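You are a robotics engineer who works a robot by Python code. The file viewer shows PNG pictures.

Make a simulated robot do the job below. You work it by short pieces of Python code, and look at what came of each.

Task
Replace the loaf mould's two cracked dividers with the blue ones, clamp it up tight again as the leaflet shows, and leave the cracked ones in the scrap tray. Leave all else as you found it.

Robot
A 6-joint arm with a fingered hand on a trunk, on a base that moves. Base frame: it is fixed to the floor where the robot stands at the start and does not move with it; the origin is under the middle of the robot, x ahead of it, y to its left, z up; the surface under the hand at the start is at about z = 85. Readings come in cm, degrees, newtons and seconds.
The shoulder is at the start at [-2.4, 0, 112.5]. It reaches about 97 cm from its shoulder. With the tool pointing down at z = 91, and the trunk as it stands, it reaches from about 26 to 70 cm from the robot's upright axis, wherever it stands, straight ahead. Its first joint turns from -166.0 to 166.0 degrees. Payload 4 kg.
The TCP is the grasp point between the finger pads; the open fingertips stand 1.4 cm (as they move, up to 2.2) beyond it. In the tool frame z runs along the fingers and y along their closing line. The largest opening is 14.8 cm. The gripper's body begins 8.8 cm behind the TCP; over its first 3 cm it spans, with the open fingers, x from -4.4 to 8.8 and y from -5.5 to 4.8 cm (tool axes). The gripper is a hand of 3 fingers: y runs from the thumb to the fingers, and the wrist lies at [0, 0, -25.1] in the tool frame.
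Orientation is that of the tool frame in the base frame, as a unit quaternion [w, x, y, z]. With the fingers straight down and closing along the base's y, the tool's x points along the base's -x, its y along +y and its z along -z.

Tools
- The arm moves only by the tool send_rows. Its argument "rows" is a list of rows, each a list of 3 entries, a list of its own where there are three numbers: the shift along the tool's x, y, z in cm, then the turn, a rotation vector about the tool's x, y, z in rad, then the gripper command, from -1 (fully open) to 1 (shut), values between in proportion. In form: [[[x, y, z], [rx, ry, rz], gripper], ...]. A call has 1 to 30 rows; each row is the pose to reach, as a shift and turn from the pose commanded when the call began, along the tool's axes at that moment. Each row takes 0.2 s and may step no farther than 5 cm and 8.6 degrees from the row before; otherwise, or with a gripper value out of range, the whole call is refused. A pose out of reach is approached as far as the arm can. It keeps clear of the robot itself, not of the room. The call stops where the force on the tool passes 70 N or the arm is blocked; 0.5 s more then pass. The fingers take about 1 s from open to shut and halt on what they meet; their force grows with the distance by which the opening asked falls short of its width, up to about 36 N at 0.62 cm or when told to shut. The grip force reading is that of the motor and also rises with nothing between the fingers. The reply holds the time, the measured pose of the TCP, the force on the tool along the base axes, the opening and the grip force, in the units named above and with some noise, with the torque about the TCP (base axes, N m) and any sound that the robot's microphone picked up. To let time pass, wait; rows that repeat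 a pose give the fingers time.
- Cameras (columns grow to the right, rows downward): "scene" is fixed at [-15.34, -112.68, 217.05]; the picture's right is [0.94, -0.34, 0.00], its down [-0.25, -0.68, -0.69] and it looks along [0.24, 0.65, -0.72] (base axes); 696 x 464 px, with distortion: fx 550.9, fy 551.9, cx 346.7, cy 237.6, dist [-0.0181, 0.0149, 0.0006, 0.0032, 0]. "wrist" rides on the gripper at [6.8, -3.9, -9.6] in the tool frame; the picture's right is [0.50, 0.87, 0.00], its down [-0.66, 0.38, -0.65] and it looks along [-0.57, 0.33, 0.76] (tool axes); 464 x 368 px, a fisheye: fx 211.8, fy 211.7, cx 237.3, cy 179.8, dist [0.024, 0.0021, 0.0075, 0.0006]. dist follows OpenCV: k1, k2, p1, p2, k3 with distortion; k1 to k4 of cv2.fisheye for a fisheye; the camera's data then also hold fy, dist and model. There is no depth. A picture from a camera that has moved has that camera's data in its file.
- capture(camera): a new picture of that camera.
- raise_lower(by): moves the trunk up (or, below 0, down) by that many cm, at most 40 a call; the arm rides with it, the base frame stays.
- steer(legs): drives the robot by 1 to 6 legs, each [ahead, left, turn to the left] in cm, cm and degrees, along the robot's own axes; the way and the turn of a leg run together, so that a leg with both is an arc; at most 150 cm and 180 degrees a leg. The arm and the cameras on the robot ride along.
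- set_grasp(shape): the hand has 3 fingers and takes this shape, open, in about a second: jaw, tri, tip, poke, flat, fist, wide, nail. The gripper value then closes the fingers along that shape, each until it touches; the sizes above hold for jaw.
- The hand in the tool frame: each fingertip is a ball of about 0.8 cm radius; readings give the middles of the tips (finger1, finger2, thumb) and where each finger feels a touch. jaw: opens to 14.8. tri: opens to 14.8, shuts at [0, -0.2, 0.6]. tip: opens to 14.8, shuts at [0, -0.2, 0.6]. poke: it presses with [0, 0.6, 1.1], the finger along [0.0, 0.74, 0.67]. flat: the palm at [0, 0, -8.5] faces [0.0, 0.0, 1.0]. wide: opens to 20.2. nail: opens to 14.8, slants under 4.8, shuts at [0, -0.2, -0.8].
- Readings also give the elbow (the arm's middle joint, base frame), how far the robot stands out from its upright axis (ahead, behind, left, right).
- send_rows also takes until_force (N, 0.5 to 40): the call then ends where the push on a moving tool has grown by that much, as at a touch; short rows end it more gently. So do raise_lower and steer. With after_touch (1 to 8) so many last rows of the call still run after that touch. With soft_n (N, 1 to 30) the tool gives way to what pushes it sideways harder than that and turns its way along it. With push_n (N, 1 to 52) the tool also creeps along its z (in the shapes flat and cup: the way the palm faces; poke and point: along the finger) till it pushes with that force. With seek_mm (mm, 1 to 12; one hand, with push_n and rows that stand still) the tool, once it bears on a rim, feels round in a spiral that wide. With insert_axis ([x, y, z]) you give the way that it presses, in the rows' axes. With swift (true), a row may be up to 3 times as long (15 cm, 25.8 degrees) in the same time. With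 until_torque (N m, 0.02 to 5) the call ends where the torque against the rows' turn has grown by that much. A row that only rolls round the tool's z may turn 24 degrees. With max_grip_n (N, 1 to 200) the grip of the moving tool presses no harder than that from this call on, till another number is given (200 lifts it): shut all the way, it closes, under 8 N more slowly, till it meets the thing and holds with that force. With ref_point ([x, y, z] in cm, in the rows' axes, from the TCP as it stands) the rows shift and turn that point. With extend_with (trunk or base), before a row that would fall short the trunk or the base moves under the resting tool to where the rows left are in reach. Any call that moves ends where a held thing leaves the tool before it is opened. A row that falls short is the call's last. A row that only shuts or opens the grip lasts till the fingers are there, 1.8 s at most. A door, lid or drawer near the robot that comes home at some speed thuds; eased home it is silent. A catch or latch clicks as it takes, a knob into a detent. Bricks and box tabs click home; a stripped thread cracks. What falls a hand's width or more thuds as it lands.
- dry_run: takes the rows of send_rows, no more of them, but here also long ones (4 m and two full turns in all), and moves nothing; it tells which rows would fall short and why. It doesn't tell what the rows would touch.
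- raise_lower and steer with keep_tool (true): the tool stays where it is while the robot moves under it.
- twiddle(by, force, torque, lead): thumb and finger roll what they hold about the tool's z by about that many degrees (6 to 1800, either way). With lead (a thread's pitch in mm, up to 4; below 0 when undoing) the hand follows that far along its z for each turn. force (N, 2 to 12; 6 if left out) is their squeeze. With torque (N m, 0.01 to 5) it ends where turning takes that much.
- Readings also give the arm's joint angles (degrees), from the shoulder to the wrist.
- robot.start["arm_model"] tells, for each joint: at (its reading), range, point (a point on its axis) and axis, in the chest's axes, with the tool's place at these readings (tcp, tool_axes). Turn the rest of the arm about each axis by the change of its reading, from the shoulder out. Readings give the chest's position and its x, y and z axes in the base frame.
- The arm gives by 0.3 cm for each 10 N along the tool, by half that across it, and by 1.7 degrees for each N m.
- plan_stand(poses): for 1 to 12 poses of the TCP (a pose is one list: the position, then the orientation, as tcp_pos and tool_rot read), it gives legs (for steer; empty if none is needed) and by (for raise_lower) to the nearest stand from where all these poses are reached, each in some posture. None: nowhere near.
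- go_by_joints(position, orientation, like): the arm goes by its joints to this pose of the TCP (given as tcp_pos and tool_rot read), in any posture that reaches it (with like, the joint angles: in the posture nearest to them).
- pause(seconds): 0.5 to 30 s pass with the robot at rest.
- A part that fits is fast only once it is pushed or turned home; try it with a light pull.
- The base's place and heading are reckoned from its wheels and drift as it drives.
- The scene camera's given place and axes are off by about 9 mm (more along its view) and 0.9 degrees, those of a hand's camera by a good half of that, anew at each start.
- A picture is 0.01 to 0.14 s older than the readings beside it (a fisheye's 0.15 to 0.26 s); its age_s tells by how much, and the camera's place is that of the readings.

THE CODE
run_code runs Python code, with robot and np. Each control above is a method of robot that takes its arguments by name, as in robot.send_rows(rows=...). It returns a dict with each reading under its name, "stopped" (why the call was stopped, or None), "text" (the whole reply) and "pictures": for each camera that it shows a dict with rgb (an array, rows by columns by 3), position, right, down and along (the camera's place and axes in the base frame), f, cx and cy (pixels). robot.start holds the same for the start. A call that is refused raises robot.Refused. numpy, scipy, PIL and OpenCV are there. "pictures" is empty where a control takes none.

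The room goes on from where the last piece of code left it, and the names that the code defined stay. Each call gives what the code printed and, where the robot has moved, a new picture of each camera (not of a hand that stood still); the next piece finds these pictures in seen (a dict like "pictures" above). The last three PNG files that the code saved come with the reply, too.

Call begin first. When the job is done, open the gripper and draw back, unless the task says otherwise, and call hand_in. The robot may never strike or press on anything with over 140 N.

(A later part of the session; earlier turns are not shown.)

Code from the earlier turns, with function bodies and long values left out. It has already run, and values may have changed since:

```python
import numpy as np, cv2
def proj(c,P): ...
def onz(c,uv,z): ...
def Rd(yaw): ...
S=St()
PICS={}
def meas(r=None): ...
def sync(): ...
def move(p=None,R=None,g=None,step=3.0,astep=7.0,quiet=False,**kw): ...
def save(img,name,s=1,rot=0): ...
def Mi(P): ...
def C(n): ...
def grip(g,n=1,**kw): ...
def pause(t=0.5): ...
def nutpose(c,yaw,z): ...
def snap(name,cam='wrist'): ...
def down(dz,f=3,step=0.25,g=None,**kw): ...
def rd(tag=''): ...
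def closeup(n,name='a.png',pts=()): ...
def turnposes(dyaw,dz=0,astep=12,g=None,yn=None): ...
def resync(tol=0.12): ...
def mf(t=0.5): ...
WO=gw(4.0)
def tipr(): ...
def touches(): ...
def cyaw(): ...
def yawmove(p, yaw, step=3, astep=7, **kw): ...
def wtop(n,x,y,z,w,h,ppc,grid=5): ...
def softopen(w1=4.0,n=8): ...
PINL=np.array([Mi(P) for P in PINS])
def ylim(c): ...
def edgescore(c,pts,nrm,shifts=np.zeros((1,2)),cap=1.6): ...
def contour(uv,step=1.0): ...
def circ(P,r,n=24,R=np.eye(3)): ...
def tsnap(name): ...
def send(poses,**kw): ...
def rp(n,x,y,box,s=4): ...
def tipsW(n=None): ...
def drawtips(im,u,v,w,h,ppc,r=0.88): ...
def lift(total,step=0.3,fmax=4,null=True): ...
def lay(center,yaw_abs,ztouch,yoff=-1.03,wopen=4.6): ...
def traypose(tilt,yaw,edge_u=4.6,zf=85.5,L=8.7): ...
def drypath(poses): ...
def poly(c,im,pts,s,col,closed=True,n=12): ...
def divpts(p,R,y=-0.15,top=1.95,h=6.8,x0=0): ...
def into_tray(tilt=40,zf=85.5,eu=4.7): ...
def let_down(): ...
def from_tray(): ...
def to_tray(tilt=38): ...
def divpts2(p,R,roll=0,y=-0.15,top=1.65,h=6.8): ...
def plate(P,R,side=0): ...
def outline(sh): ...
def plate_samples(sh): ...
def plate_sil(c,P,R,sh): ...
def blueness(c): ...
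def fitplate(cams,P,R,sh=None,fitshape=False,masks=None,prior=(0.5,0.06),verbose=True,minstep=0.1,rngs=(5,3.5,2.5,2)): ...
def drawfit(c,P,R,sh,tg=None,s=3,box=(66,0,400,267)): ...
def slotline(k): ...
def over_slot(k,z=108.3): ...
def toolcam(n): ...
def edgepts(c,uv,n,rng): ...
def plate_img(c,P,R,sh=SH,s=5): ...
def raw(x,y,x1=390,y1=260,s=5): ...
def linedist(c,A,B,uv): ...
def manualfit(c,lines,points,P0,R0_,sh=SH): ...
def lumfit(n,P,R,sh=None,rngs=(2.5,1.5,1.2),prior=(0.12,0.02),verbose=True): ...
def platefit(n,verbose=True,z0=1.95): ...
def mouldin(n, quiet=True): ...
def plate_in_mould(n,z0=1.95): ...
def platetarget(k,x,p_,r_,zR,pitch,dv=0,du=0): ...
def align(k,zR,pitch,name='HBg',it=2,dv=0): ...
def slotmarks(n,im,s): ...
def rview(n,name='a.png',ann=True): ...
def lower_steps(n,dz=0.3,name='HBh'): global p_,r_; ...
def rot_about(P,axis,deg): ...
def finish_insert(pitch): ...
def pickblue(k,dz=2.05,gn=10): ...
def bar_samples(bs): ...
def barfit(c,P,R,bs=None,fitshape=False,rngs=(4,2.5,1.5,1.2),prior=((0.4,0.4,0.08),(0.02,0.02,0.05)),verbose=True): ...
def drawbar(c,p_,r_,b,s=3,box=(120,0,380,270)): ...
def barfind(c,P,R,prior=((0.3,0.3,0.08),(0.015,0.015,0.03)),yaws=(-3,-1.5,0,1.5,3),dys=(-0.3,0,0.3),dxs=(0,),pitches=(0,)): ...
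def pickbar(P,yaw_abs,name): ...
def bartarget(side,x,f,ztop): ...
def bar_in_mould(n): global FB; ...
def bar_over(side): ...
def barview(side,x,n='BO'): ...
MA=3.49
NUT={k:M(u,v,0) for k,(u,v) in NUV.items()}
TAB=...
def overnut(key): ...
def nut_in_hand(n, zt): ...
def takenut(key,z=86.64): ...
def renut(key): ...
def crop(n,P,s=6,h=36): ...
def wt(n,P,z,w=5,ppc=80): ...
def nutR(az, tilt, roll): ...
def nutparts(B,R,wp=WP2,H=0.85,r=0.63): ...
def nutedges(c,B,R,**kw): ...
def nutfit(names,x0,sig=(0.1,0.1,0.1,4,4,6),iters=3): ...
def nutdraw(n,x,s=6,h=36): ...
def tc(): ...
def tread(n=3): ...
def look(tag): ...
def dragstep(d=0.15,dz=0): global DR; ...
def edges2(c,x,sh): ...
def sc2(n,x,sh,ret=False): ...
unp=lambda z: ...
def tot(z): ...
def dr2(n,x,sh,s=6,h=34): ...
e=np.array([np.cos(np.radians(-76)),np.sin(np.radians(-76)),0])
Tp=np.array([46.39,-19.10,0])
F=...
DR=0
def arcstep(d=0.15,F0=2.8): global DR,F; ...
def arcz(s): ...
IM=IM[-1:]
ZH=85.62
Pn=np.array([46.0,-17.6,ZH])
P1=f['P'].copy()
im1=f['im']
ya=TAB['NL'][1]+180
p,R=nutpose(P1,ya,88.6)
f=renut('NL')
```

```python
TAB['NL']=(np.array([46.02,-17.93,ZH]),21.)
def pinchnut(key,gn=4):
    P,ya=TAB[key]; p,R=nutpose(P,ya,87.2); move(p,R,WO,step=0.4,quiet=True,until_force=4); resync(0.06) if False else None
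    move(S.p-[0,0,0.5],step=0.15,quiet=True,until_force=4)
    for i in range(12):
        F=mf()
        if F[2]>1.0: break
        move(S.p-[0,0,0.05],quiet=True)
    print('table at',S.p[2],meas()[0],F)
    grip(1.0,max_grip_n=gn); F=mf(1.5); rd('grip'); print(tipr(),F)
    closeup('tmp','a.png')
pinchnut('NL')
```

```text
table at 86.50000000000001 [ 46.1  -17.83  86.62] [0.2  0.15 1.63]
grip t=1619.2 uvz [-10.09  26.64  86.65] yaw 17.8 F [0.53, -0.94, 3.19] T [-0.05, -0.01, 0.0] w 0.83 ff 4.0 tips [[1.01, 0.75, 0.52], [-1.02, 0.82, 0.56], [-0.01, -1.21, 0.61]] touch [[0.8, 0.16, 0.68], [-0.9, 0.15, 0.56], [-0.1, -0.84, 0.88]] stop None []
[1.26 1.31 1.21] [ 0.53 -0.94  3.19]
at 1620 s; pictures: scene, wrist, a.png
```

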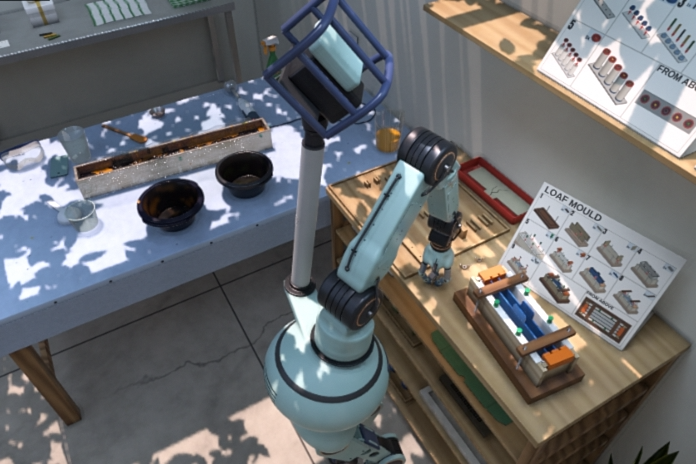

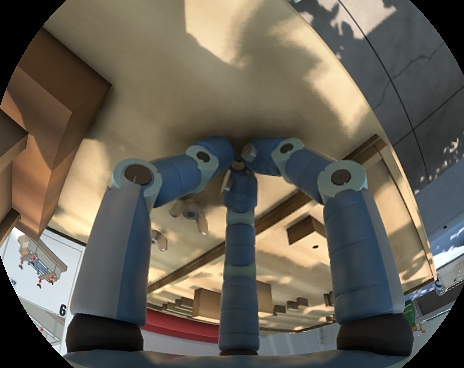

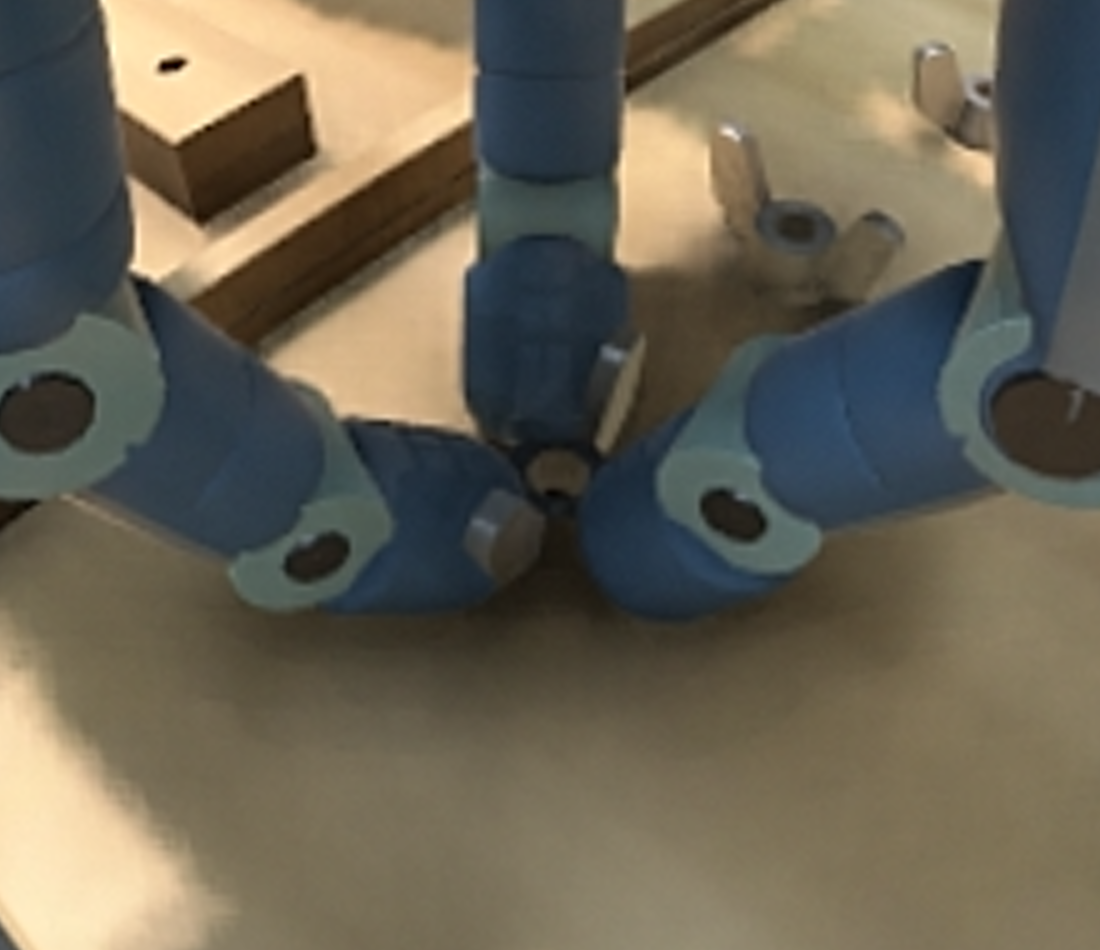

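```python
def cz(n,s=5,h=36): 
    im=cv2.resize(cv2.getRectSubPix(PICS[n]['rgb'],(2*h+1,2*h+1),(238,163)),None,fx=s,fy=s,interpolation=cv2.INTER_CUBIC)[::-1,::-1].astype(float)
    im=(255*(im/255).clip(0,1)**0.7).astype(np.uint8).copy(); cv2.putText(im,n,(4,16),0,0.5,(255,255,0),1); return im
ns=[n for n in ['H_NL','H_NR','H_FL','H_FR'] if n in PICS]
for n in ns: print(n,PICS[n].get('tips'))
save(np.hstack([cz(n) for n in ns+['tmp']]),'a.png')
```

```text
H_NR [[ 0.9   0.6   0.5 ]
 [-0.79  0.56  0.43]
 [-0.01 -0.85  0.57]]
H_FL [[ 1.16  0.6   0.45]
 [-0.78  0.62  0.63]
 [-0.03 -1.42  0.58]]
H_FR [[ 0.99  0.64  0.63]
 [-0.95  0.54  0.59]
 [ 0.07 -1.23  0.77]]
at 1620 s; pictures: a.png
```

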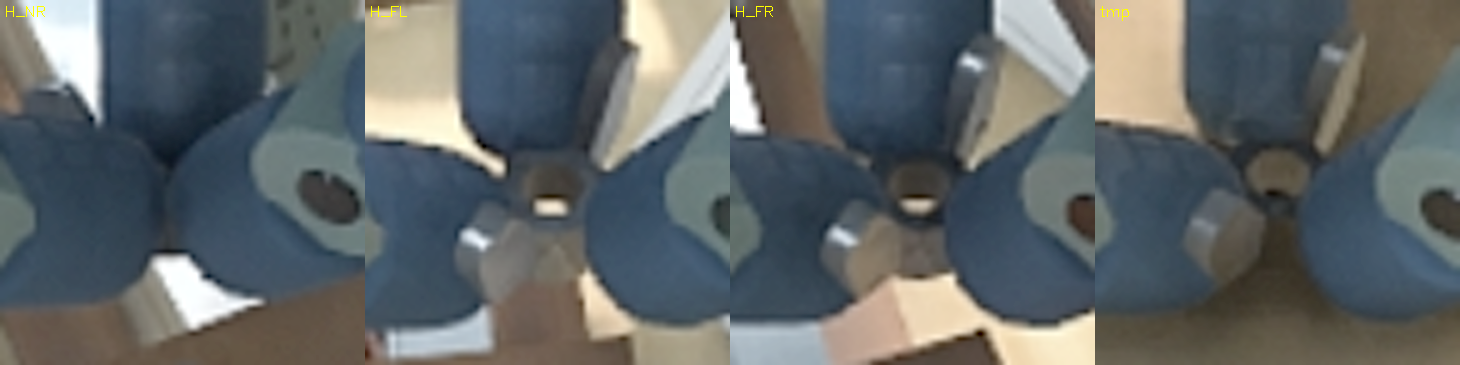

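```python
PICS['g0']=PICS['tmp']
move(S.p+[0,0,0.25],step=0.06,quiet=True); snap('g1'); rd()
move(S.p+[0,0,0.25],step=0.06,quiet=True); pause(2); snap('g2'); rd()
save(np.hstack([cz(n,6) for n in ['g0','g1','g2']]),'a.png')
```

```text
t=1621.2 uvz [-10.15  26.71  86.6 ] yaw 17.8 F [-0.05, 0.14, 0.19] T [0.0, -0.02, -0.01] w 0.76 ff 4.3 tips [[1.02, 0.75, 0.52], [-0.98, 0.69, 0.49], [-0.05, -1.24, 0.76]] touch [[0.87, 0.23, 0.64], [-0.95, 0.17, 0.56], [0.05, -0.65, 0.78]] stop None []
 t=1625.0 uvz [-10.07  26.7   86.9 ] yaw 17.8 F [0.05, 0.16, -0.42] T [0.02, 0.01, 0.01] w 0.92 ff 4.2 tips [[1.02, 0.75, 0.52], [-0.98, 0.69, 0.49], [-0.05, -1.24, 0.76]] touch [[0.86, 0.23, 0.62], [-0.89, 0.16, 0.75], [-0.07, -0.63, 0.82]] stop None []
at 1625 s; pictures: scene, wrist, a.png
```

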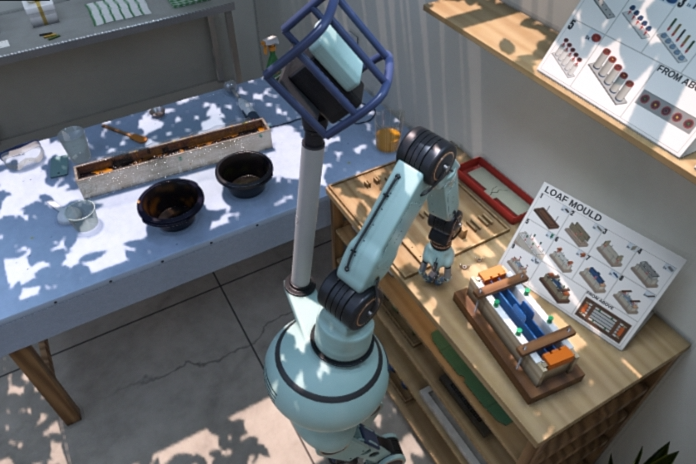

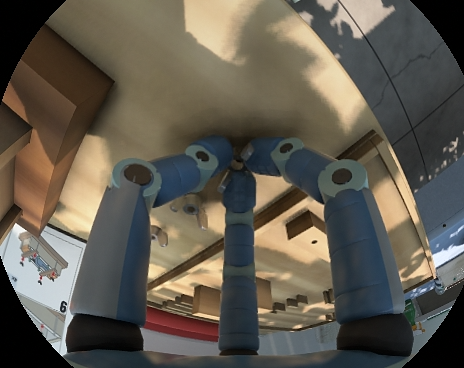

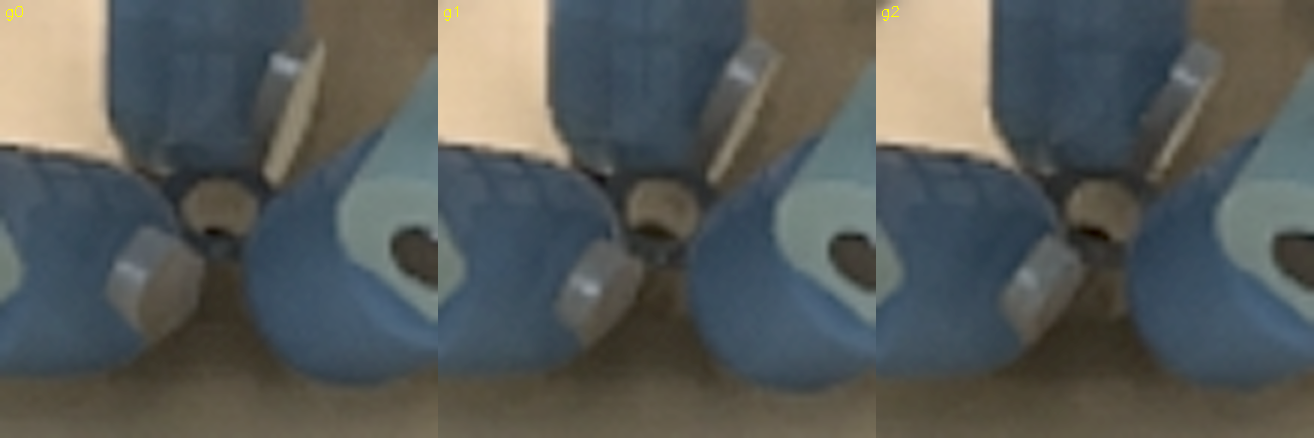

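```python
move(S.p-[0,0,0.45],step=0.06,quiet=True); print(mf()); snap('g3')
for i in range(4):
    move(S.p-[0,0,0.05],quiet=True); F=mf(); print(F,meas()[0][2],tipr(),touches())
    if F[2]>5: break
snap('g4'); rd()
save(np.hstack([cz(n,6) for n in ['g0','g3','g4']]),'a.png')
```

```text
[-0.56  0.71  2.01]
[-0.03  1.18  2.79] 86.65 [1.27 1.2  1.18] [[0.81, 0.19, 0.59], [-0.78, 0.21, 0.62], [0.08, -0.6, 0.65]]
[-0.36  0.04  5.61] 86.63 [1.27 1.2  1.18] [[0.96, 0.2, 0.55], [-0.85, 0.2, 0.59], [-0.02, -0.9, 0.85]]
 t=1629.9 uvz [-10.16  26.73  86.63] yaw 17.8 F [-0.29, 0.02, 5.06] T [-0.02, -0.02, -0.01] w 0.97 ff 4.2 tips [[1.02, 0.75, 0.52], [-0.98, 0.69, 0.49], [0.0, -1.18, 0.54]] touch [[0.85, 0.21, 0.61], [-0.89, 0.22, 0.64], [-0.03, -0.89, 0.88]] stop None []
at 1630 s; pictures: scene, wrist, a.png
```

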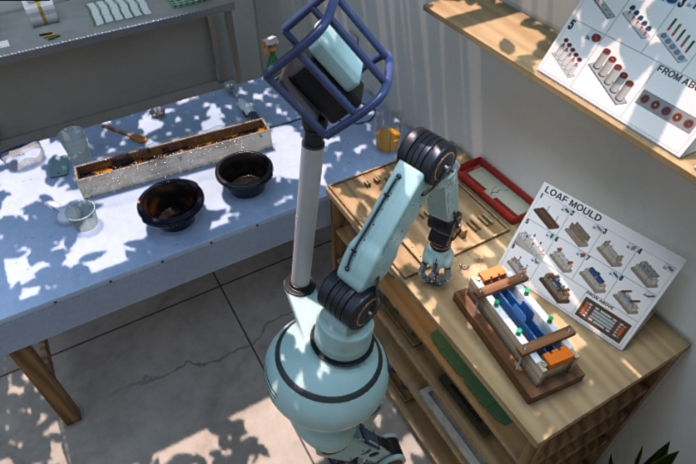

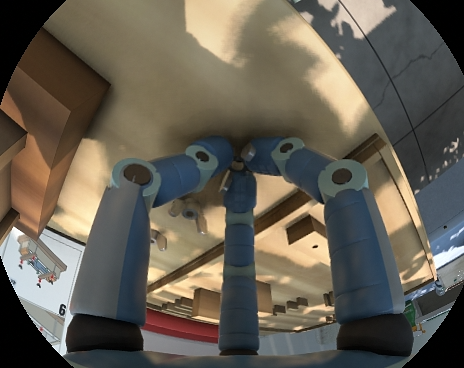

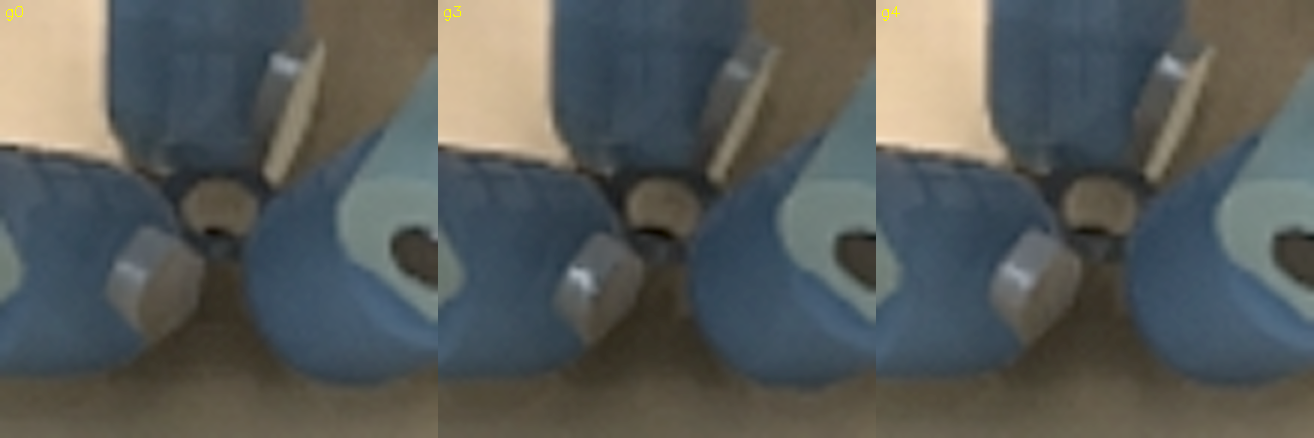

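```python
move(S.p+[0,0,0.1],quiet=True); softopen(4.0,10); pause(); snap('g5')
move([S.p[0],S.p[1],88.3],step=0.4,quiet=True); f=renut('NL')
move([S.p[0],S.p[1],93],step=1,quiet=True)
S.r=robot.set_grasp(shape='nail'); S.g=-1; print(S.r['text']); sync()
IMN=[]
for g in (0.0,0.35,0.5,0.6,0.7,0.8,0.9,1.0):
    grip(g,max_grip_n=4); snap('n'); print(g,S.r['grip_width'],S.r['fingertips'],S.r['finger_force'])
    IMN.append(cv2.resize(PICS['n']['rgb'][90:230,130:345],None,fx=1.6,fy=1.6,interpolation=cv2.INTER_CUBIC)[::-1,::-1])
save(np.vstack([np.hstack(IMN[:4]),np.hstack(IMN[4:])]),'a.png')
```

```text
NL [ 45.86 -17.82  85.62] 21.0 1.233658957661954
clock: 1638.0
tcp_pos: [46.04, -17.61, 93.0]
tool_rot: [-0.001, -0.185, 0.983, 0.0]
contact_force: [0.0, -0.2, 0.6]
torque: [0.0, -0.02, 0.0]
grip_width: 13.87
finger_force: 0.0
shape: nail
fingertips: [[6.95, 4.0, 0.53], [-6.98, 4.08, 0.52], [0.05, -8.07, 0.7]]
joint angles: [-27.2, 14.3, 0.0, 128.9, -6.8, 30.5, -78.2]
elbow: [28.37, -28.6, 146.1]
trunk travel left (down, up): [-27.5, 4.2]
robot x, y, heading: [14.99, -34.76, 0.3]
stands out: [37.4, 27.8, 35.7, 26.0]
chest position: [9.58, -34.64, 112.91]
chest axes: [[0.9912, 0.0044, -0.1322], [-0.0045, 1.0, 0.0], [0.1322, 0.0006, 0.9912]]
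0.0 7.25 [[3.7, 2.2, 0.54], [-3.89, 2.29, 0.61], [0.0, -4.58, 0.61]] 0.0
0.35 4.82 [[2.78, 1.61, -0.88], [-2.81, 1.62, -0.83], [0.01, -3.2, -0.73]] 0.1
0.5 3.75 [[2.28, 1.26, -0.88], [-2.41, 1.29, -0.85], [0.04, -2.57, -0.8]] 0.1
0.6 2.87 [[1.88, 1.11, -0.8], [-1.95, 1.18, -0.78], [0.04, -2.3, -0.79]] 0.1
0.7 2.15 [[1.68, 0.9, -0.78], [-1.57, 0.93, -0.84], [-0.08, -1.84, -0.81]] 0.1
0.8 1.45 [[1.26, 0.7, -0.78], [-1.27, 0.78, -0.82], [0.0, -1.56, -0.83]] 0.0
0.9 0.74 [[1.0, 0.5, -0.7], [-0.98, 0.67, -0.78], [0.01, -1.2, -0.83]] 0.1
1.0 0.0 [[0.7, 0.38, -0.71], [-0.61, 0.34, -0.81], [0.02, -0.7, -0.76]] 3.9
at 1652 s; pictures: scene, wrist, b.png, a.png
```

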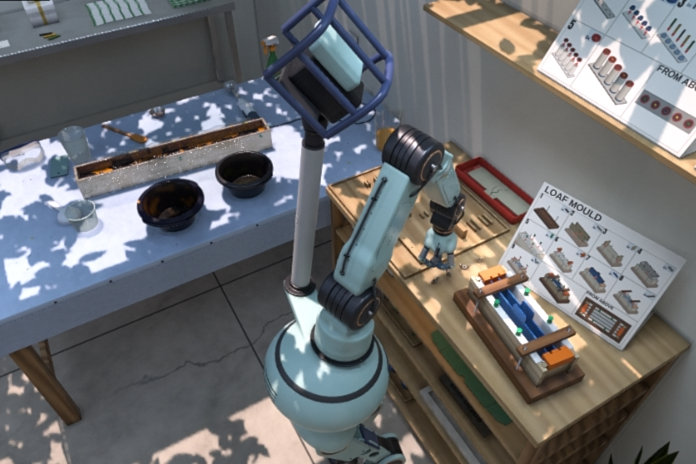

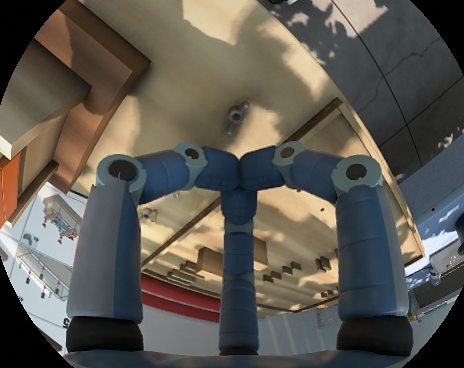

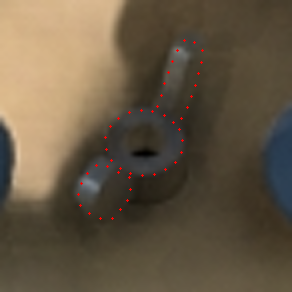

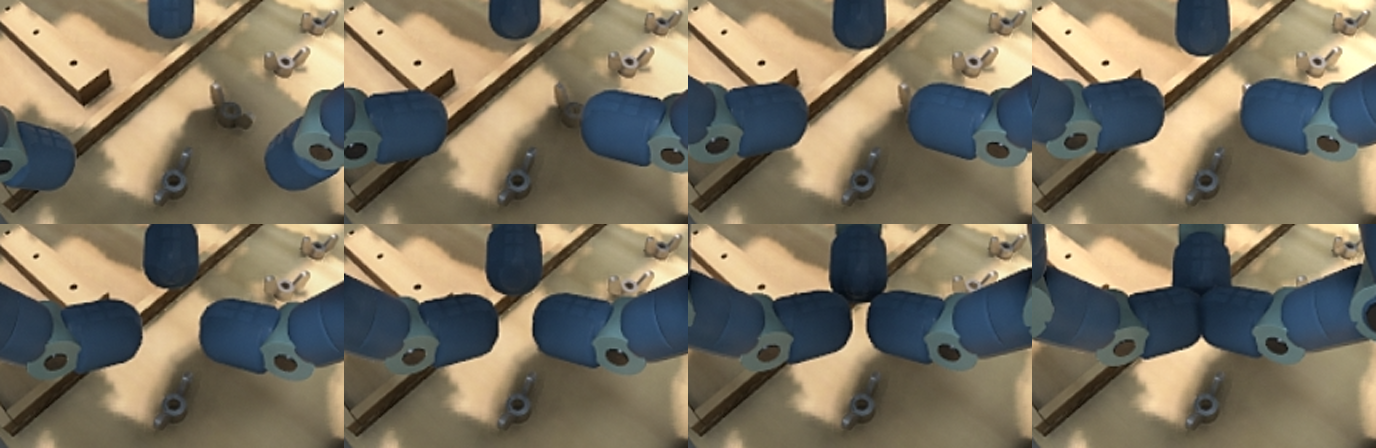

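```python
save(np.vstack([wtop('n',52,-18,85.6,24,32,22,grid=2)]),'a.png')
save(np.hstack([wtop('X2_-30',54,-18,85.6,22,30,20,grid=2),wtop('P_FR',58,-18,85.6,22,30,20,grid=2)]),'b.png')
```

```text
at 1652 s; pictures: a.png, b.png
```

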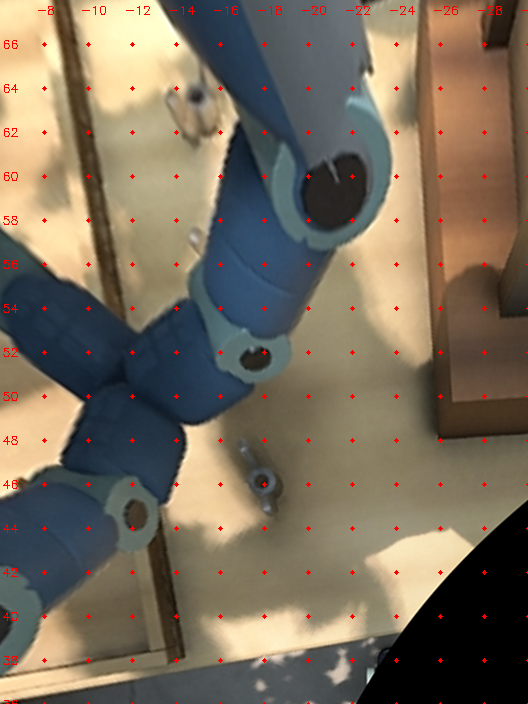

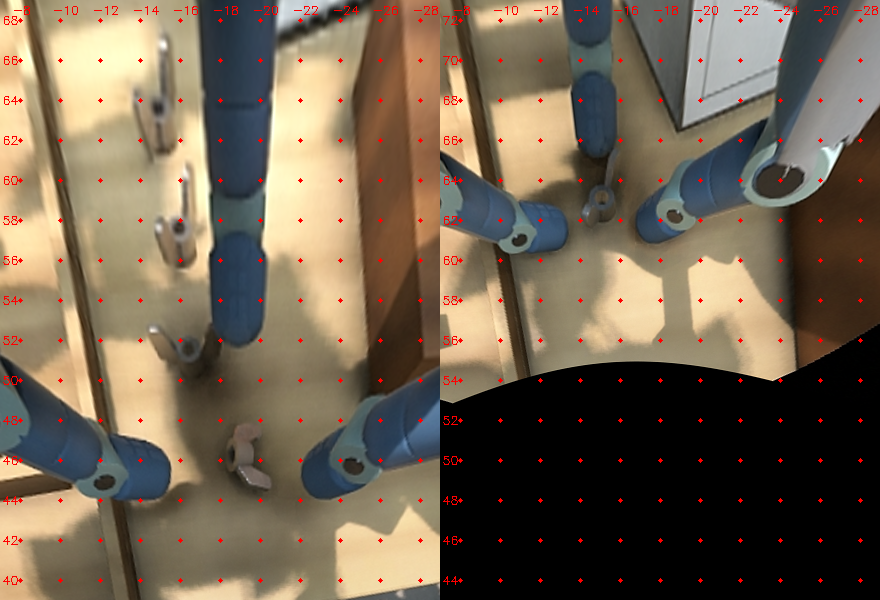

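```python
GN=0.5
grip(GN,max_grip_n=5); P,ya=TAB['NL']; p,R=nutpose(P,ya,88.0); move(p,R,step=1,quiet=True,until_force=4); resync(0.1)
p,R=nutpose(P,ya,86.2); r=move(p,R,step=0.3,quiet=True,until_force=3); rd(); snap('n0')
if not r['stopped']:
    r=down(1.4,2.0,0.08); mf(); rd('touch'); snap('n1')
save(np.hstack([cz(n,5,55) for n in ['n0','n1']]),'a.png')
```

```text
t=1657.6 uvz [-10.29  26.74  86.12] yaw 17.5 F [0.0, -0.4, 0.1] T [-0.01, 0.03, 0.01] w 3.56 ff 0.0 tips [[2.3, 1.26, -0.82], [-2.24, 1.29, -0.79], [0.03, -2.69, -0.83]] touch None stop None []
touch t=1662.8 uvz [-10.29  26.75  84.96] yaw 17.5 F [0.3, 0.28, 0.95] T [0.01, 0.01, -0.01] w 3.55 ff 0.0 tips [[2.3, 1.26, -0.82], [-2.24, 1.29, -0.79], [0.03, -2.69, -0.83]] touch [[1.91, 1.31, 0.04], None, None] stop None []
at 1663 s; pictures: scene, wrist, a.png
```

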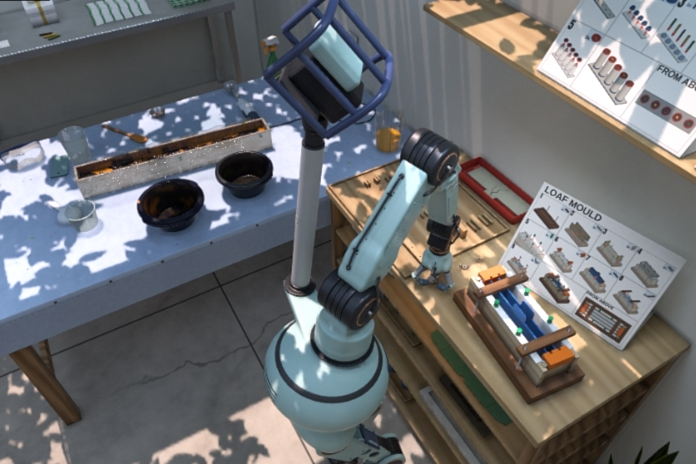

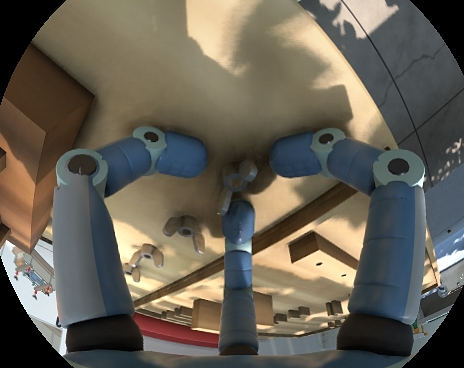

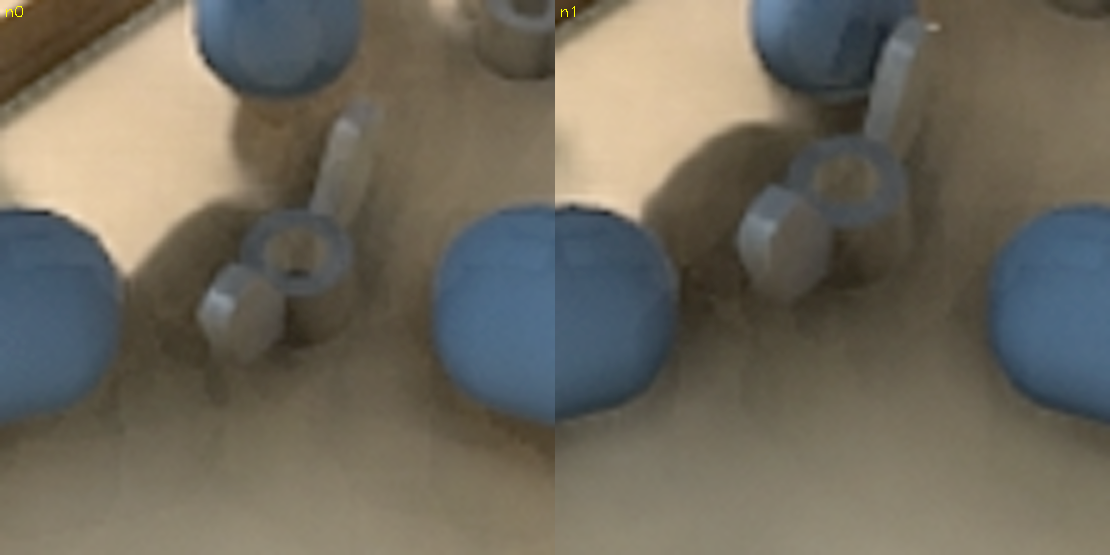

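```python
move(S.p-[0,0,0.03],quiet=True)
r=grip(1.0,max_grip_n=4.5,push_n=2); print(r['stopped']); mf(1.0); rd('grip'); print(tipr()); snap('n2'); sync()
move(S.p+[0,0,0.5],step=0.1,quiet=True); pause(1.5); snap('n3'); rd('up')
save(np.hstack([cz(n,5,55) for n in ['n2','n3']]),'a.png')
```

```text
None
grip t=1665.8 uvz [-10.21  26.83  84.95] yaw 17.5 F [0.28, -0.04, 1.65] T [0.01, 0.02, 0.0] w 1.11 ff 4.7 tips [[0.95, 0.54, -0.9], [-1.01, 0.61, -0.85], [-0.01, -1.44, -0.89]] touch [[0.63, 0.15, -0.81], [-0.67, 0.22, -0.65], [0.02, -0.95, -0.7]] stop None []
[1.09 1.18 1.44]
up t=1669.7 uvz [-10.41  26.72  85.32] yaw 17.5 F [0.25, 0.06, 0.11] T [0.02, -0.01, -0.02] w 1.08 ff 4.4 tips [[0.95, 0.54, -0.9], [-1.01, 0.61, -0.85], [-0.03, -1.44, -0.8]] touch [[0.64, 0.1, -0.82], [-0.74, 0.03, -0.82], [-0.14, -0.94, -0.75]] stop None []
at 1670 s; pictures: scene, wrist, a.png
```

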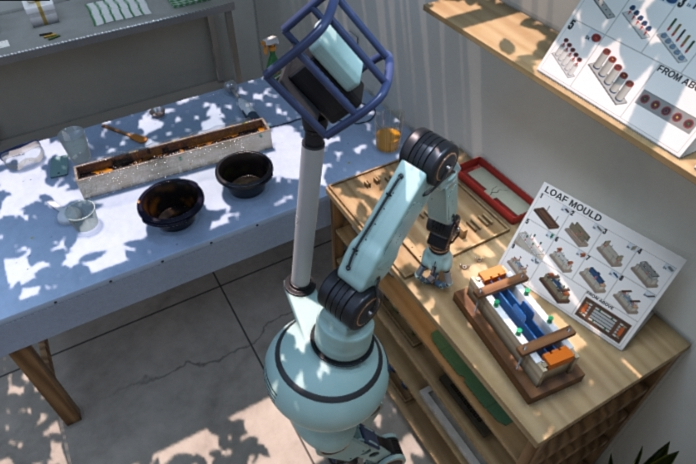

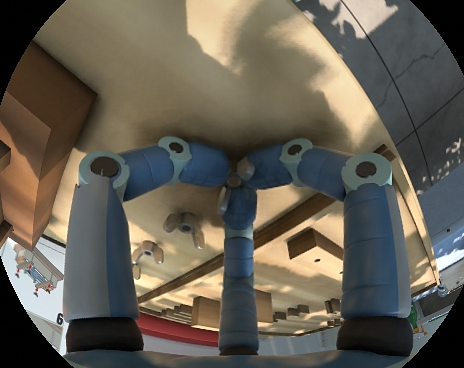

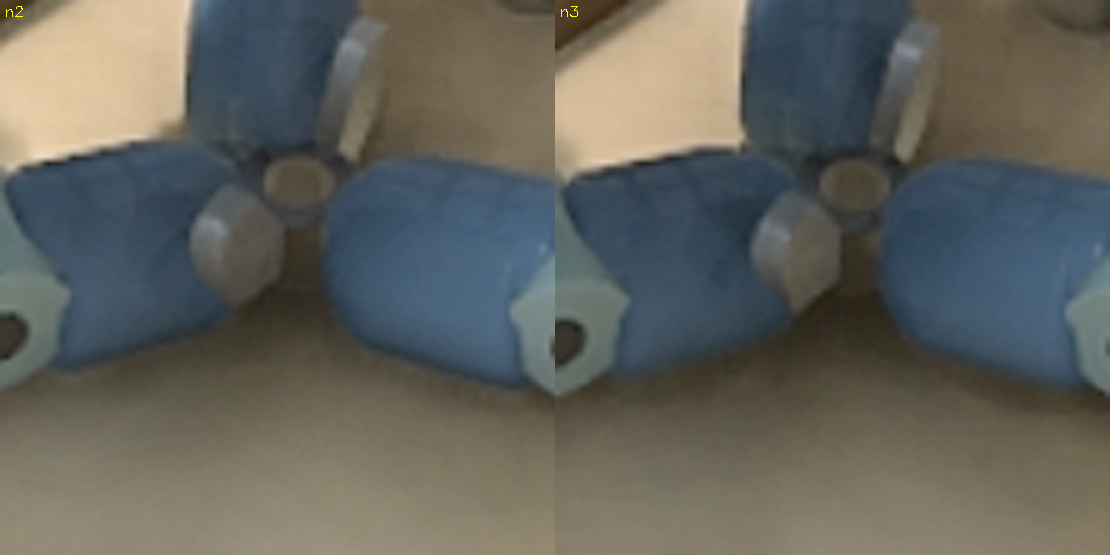

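```python
print(PINL)
def hole_in_hand(n,zt=-0.67,g=(0,-0.27)):
    c=toolcam(n); P=np.array([g[0],g[1],zt]); p1,n1=contour(proj(c,circ(P,0.34)),0.5)
    gg=np.arange(-4,4.1,0.2); sh=np.array([(a,b) for a in gg for b in gg]); sc=edgescore(c,p1,n1,sh,3); s0=sh[np.argmax(sc)]
    return onz(c,proj(c,P)+s0,zt),sc.max()
def findstud(n,key,rng=4):
    c=C(n); P=NUT[key]+[0,0,98.85]; p1,n1=contour(proj(c,circ(P,0.2)),0.5)
    gg=np.arange(-rng,rng+.1,0.2); sh=np.array([(a,b) for a in gg for b in gg]); sc=edgescore(c,p1,n1,sh,5); s0=sh[np.argmax(sc)]
    tip=onz(c,proj(c,P)+s0,98.85)
    P=NUT[key]+[0,0,97.75]; p1,n1=contour(proj(c,circ(P,0.425)),0.5); sc2_=edgescore(c,p1,n1,sh,3); s0=sh[np.argmax(sc2_)]
    return tip,onz(c,proj(c,P)+s0,97.75),sc.max(),sc2_.max()
def studview(n,N,tip,hole,s=9):
    c=C(n); u0,v0=238,160; h=40
    im=cv2.resize(cv2.getRectSubPix(c['rgb'],(61,2*h+1),(u0,v0)),None,fx=s,fy=s,interpolation=cv2.INTER_CUBIC)
    im=(255*(im/255.).clip(0,1)**0.75).astype(np.uint8)
    p,R=PICS[n]['tcp']; W=p+R@N
    def dr(Q,col):
        for q in proj(c,Q): cv2.circle(im,(int((q[0]-u0+30.5)*s),int((q[1]-v0+h+.5)*s)),1,col,-1)
    dr(circ(W,0.34,16),(255,0,0)); dr(circ(tip,0.2,12),(0,255,0)); dr(circ(hole,0.425,16),(255,255,0)); dr([[W[0],W[1],98.85]],(255,0,255))
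    return np.ascontiguousarray(im[::-1,::-1])
move(S.p+[0,0,3],step=0.8,quiet=True); pause(1); snap('n4'); NH,s_=hole_in_hand('n4'); print(NH,s_,touches())
def overstud(key,yaw,z=100.7):
    global NH
    move([S.p[0],S.p[1],103],step=1.5,quiet=True)
    R=Rd(MA+yaw); p=NUT[key]-R@[NH[0],NH[1],0]; p[2]=103; yawmove(p,yaw,step=1.8,astep=5); resync(0.1)
    p[2]=z; r=move(p,R,step=0.5,quiet=True,until_force=3); assert not r['stopped']
    tsnap('OS'); NH,s_=hole_in_hand('OS',g=NH[:2]); tip,hole,a,b=findstud('OS',key); W=S.p+S.R@NH
    print('nut in hand',NH,s_,'nut',Mi(W),'tip',Mi(tip),a,'hole',Mi(hole),b)
    save(studview('OS',NH,tip,hole),'a.png'); return W,tip,hole
W,tip,hole=overstud('NL',50)
```

```text
[[-4.94  5.04 97.51]
 [ 4.95  5.04 97.52]
 [-4.95 -5.05 97.49]
 [ 4.95 -5.04 97.48]]
[-0.06 -0.18 -0.67] 0.6500381312037553 [[0.7, 0.05, -0.8], [-0.67, 0.19, -0.81], [-0.08, -0.87, -0.88]]
nut in hand [-0.04 -0.14 -0.67] 0.6833681701253046 nut [ -6.99   9.99 101.36] tip [-6.82  9.96 98.85] 1.3654654711130383 hole [-6.95 10.24 97.75] 0.9020226890651223
at 1680 s; pictures: scene, wrist, a.png
```

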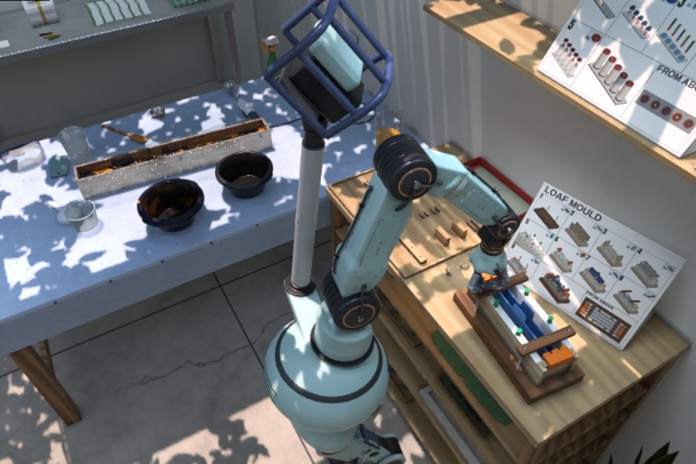

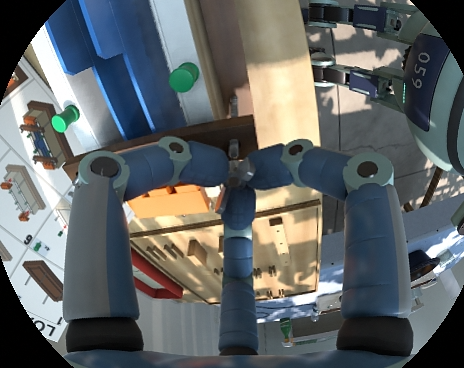

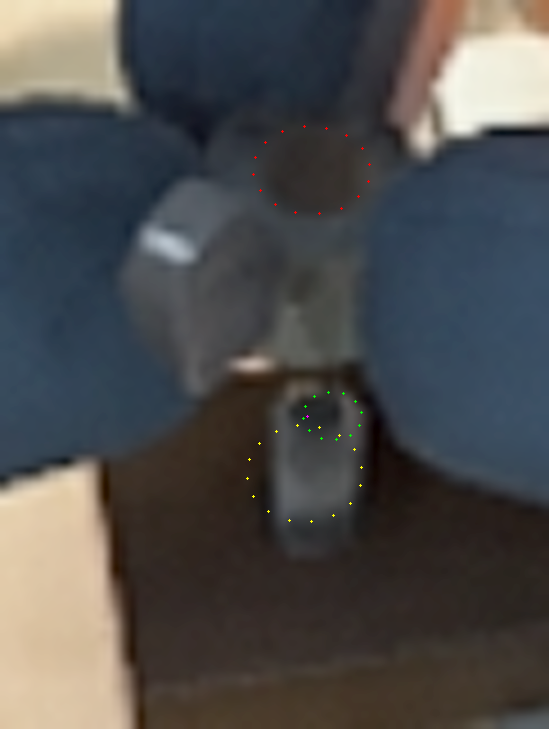

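```python
def zpick(n,x,y,s=9,z=98.85):
    u=(61*s-1-x+0.5)/s-30.5+238; v=(81*s-1-y+0.5)/s-40.5+160
    return onz(C(n),np.array([u,v]),z)
tip=zpick('OS',319,410); d=tip-W; d[2]=0; print(Mi(tip),d)
move(S.p+d-[0,0,0.7],step=0.25,quiet=True); move(S.p-[0,0,0.6],step=0.2,quiet=True,until_force=2.5); rd()
r=down(1.2,1.8,0.05); F=mf(1.0); rd('down'); snap('d1')
save(cz('d1',8,45),'a.png')
```

```text
[-6.9  10.02 98.85] [0.09 0.04 0.  ]
 t=1681.3 uvz [-7.01 10.02 99.43] yaw 49.6 F [0.3, -0.3, 0.6] T [0.0, 0.02, 0.0] w 1.13 ff 4.4 tips [[0.95, 0.54, -0.9], [-1.01, 0.61, -0.85], [-0.03, -1.44, -0.8]] touch [[0.81, 0.02, -0.88], [-0.72, 0.12, -0.76], [-0.01, -0.9, -0.8]] stop None []
down t=1685.2 uvz [-6.88 10.07 98.83] yaw 49.6 F [0.2, 0.02, 0.25] T [-0.01, 0.0, 0.03] w 1.14 ff 2.8 tips [[0.95, 0.54, -0.9], [-1.01, 0.61, -0.85], [0.02, -1.39, -0.95]] touch [[0.79, 0.02, -0.8], [-0.77, 0.06, -0.76], [0.03, -0.83, -0.86]] stop None []
at 1686 s; pictures: scene, wrist, a.png
```

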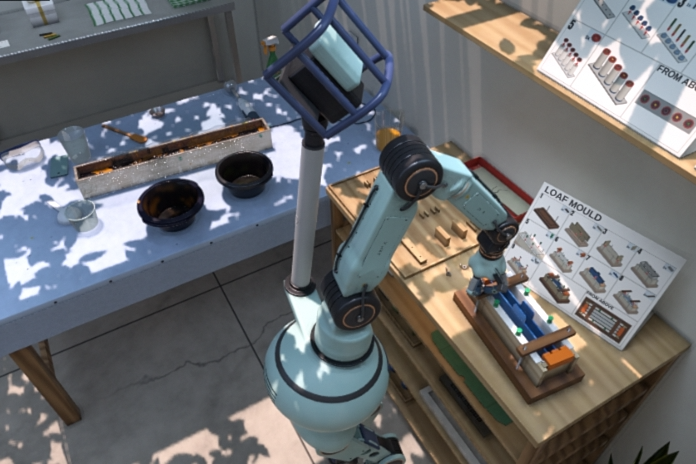

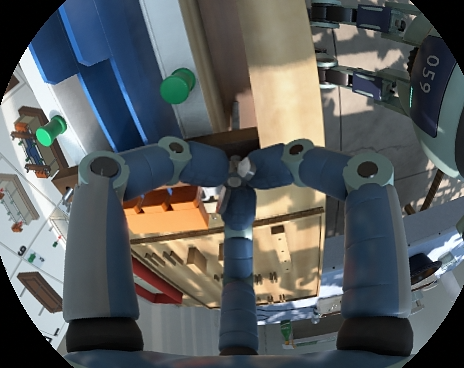

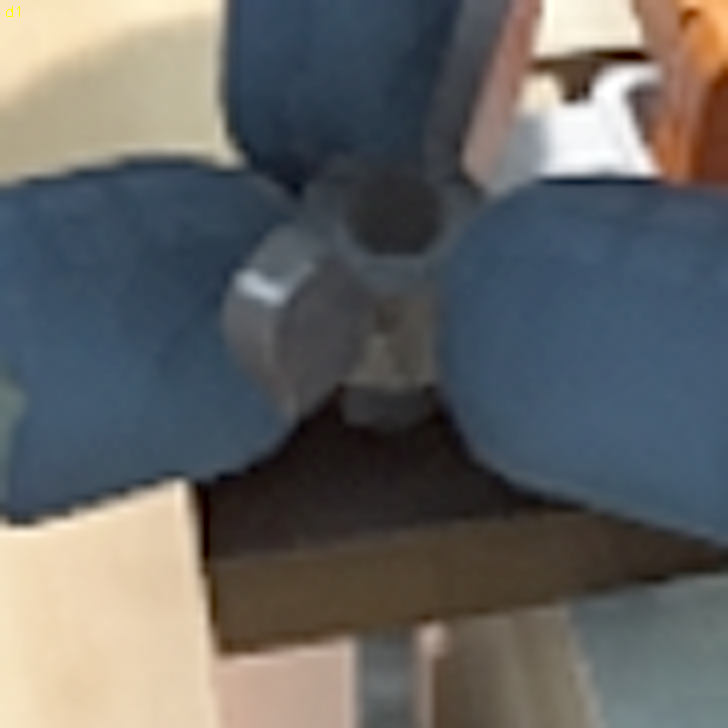

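```python
print(r['stopped'])
def sink(zmin,fz=2.5,n=16,dz=0.05):
    for i in range(n):
        F=mf(); p=meas()[0]; print('z %.2f cmd %.2f'%(p[2],S.p[2]),F,S.r['grip_width'],S.r['finger_force'])
        if F[2]>fz or S.p[2]<zmin: break
        d=F[:2]*0.03 if np.hypot(*F[:2])>0.7 else np.zeros(2)
        move(S.p+np.r_[np.clip(d,-0.06,0.06),-dz],quiet=True)
    return F
F=sink(98.25); snap('d2'); save(np.hstack([cz('d1',7,45),cz('d2',7,45)]),'a.png')
```

```text
stopped in row 12: the force on the tool changed by as much as was asked; the commanded pose now lies on the row's line, as far along as the tool got
z 98.83 cmd 98.83 [ 0.15  0.61 -0.03] 1.14 2.7
z 98.83 cmd 98.78 [ 0.07 -0.23  0.16] 1.14 2.9
z 98.71 cmd 98.73 [-0.14  0.64  0.15] 1.14 3.1
z 98.71 cmd 98.68 [-0.16  0.35  0.08] 1.14 3.2
z 98.59 cmd 98.63 [0.13 0.53 0.42] 1.14 3.5
z 98.59 cmd 98.58 [-0.45  0.06 -0.2 ] 1.14 3.4
z 98.54 cmd 98.53 [-0.39  0.68  0.21] 1.13 5.2
z 98.51 cmd 98.48 [-0.8   1.57 -1.03] 1.08 5.1
z 98.50 cmd 98.43 [-0.13  0.4  -0.87] 1.12 4.7
z 98.50 cmd 98.38 [-0.1   0.33 -0.24] 1.12 4.4
z 98.29 cmd 98.33 [0.46 0.4  1.56] 1.17 4.5
z 98.31 cmd 98.28 [0.05 0.53 2.08] 1.09 4.6
z 98.30 cmd 98.23 [0.29 0.72 2.51] 1.09 4.3
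at 1698 s; pictures: scene, wrist, a.png
```

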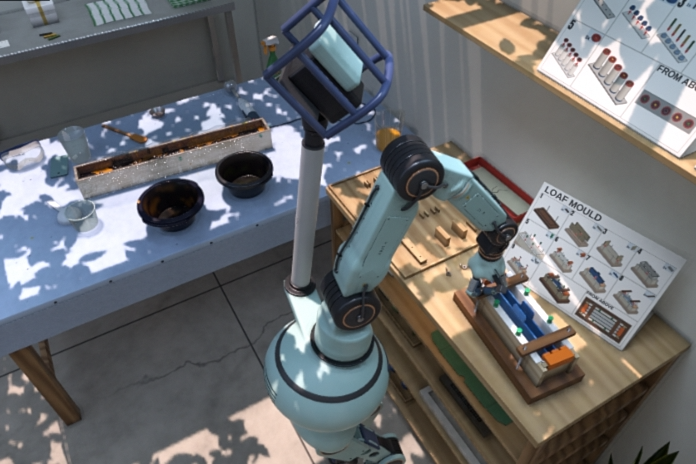

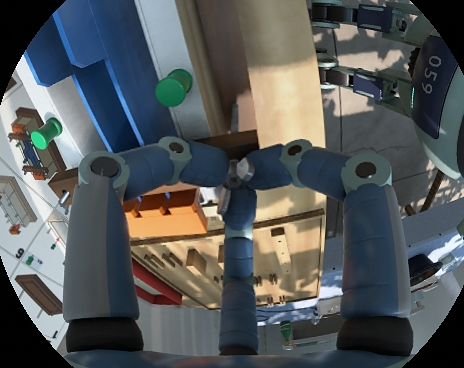

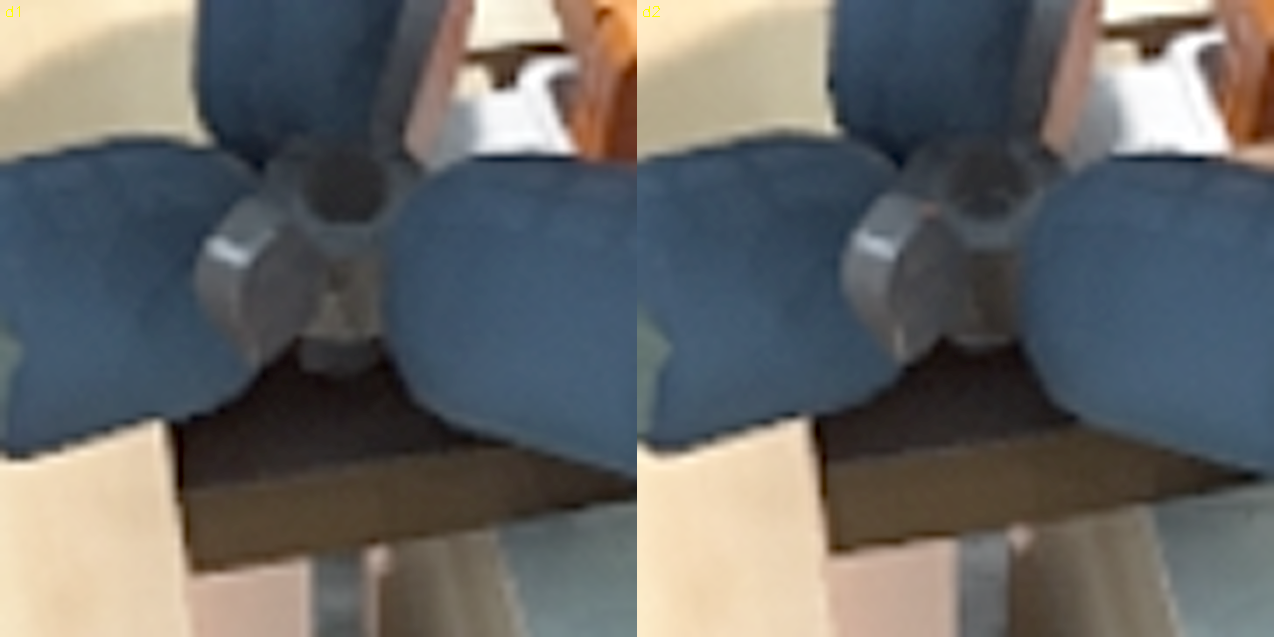

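```python
def screw_nail(key,fz=1.8,piece=60):
    lo,hi=ylim(NUT[key]); y0=cyaw()
    while cyaw()-lo>8:
        d=min(piece,cyaw()-lo); r=send(turnposes(-d,-0.1*d/360,10,yn=-0.18),until_torque=0.15); T0=r['torque'][2]; F=mf(); p=meas()[0]
        print('yaw %.0f z %.2f cmd %.2f'%(cyaw(),p[2],S.p[2]),F,'Tz',T0,S.r['torque'][2],S.r['grip_width'],tipr(),r['stopped'])
        if r['stopped']: break
        dd=F[:2]*0.03 if np.hypot(*F[:2])>0.8 else np.zeros(2)
        move(S.p+np.r_[np.clip(dd,-0.08,0.08),np.clip((F[2]-fz)*0.02,-0.03,0.03)],quiet=True)
    return y0-cyaw()
turned=screw_nail('NL'); snap('d3'); save(np.hstack([cz('d2',7,45),cz('d3',7,45)]),'a.png'); print(turned)
```

```text
yaw -10 z 98.35 cmd 98.21 [-0.45  0.66  3.52] Tz 0.04 0.07 1.08 [1.19 1.25 1.39] None
yaw -70 z 98.32 cmd 98.23 [1.29 2.26 2.85] Tz 0.02 0.04 1.07 [1.16 1.11 1.39] None
yaw -130 z 98.29 cmd 98.23 [ 2.58 -1.38  0.19] Tz 0.01 0.02 1.1 [1.07 1.11 1.39] None
yaw -190 z 98.23 cmd 98.18 [ 0.45 -0.72  0.12] Tz 0.04 0.02 1.1 [1.18 1.11 1.56] None
yaw -250 z 98.24 cmd 98.14 [-1.31 -2.99  0.8 ] Tz 0.03 0.01 1.12 [1.18 1.11 1.4 ] None
299.9995185089711
at 1711 s; pictures: scene, wrist, a.png
```

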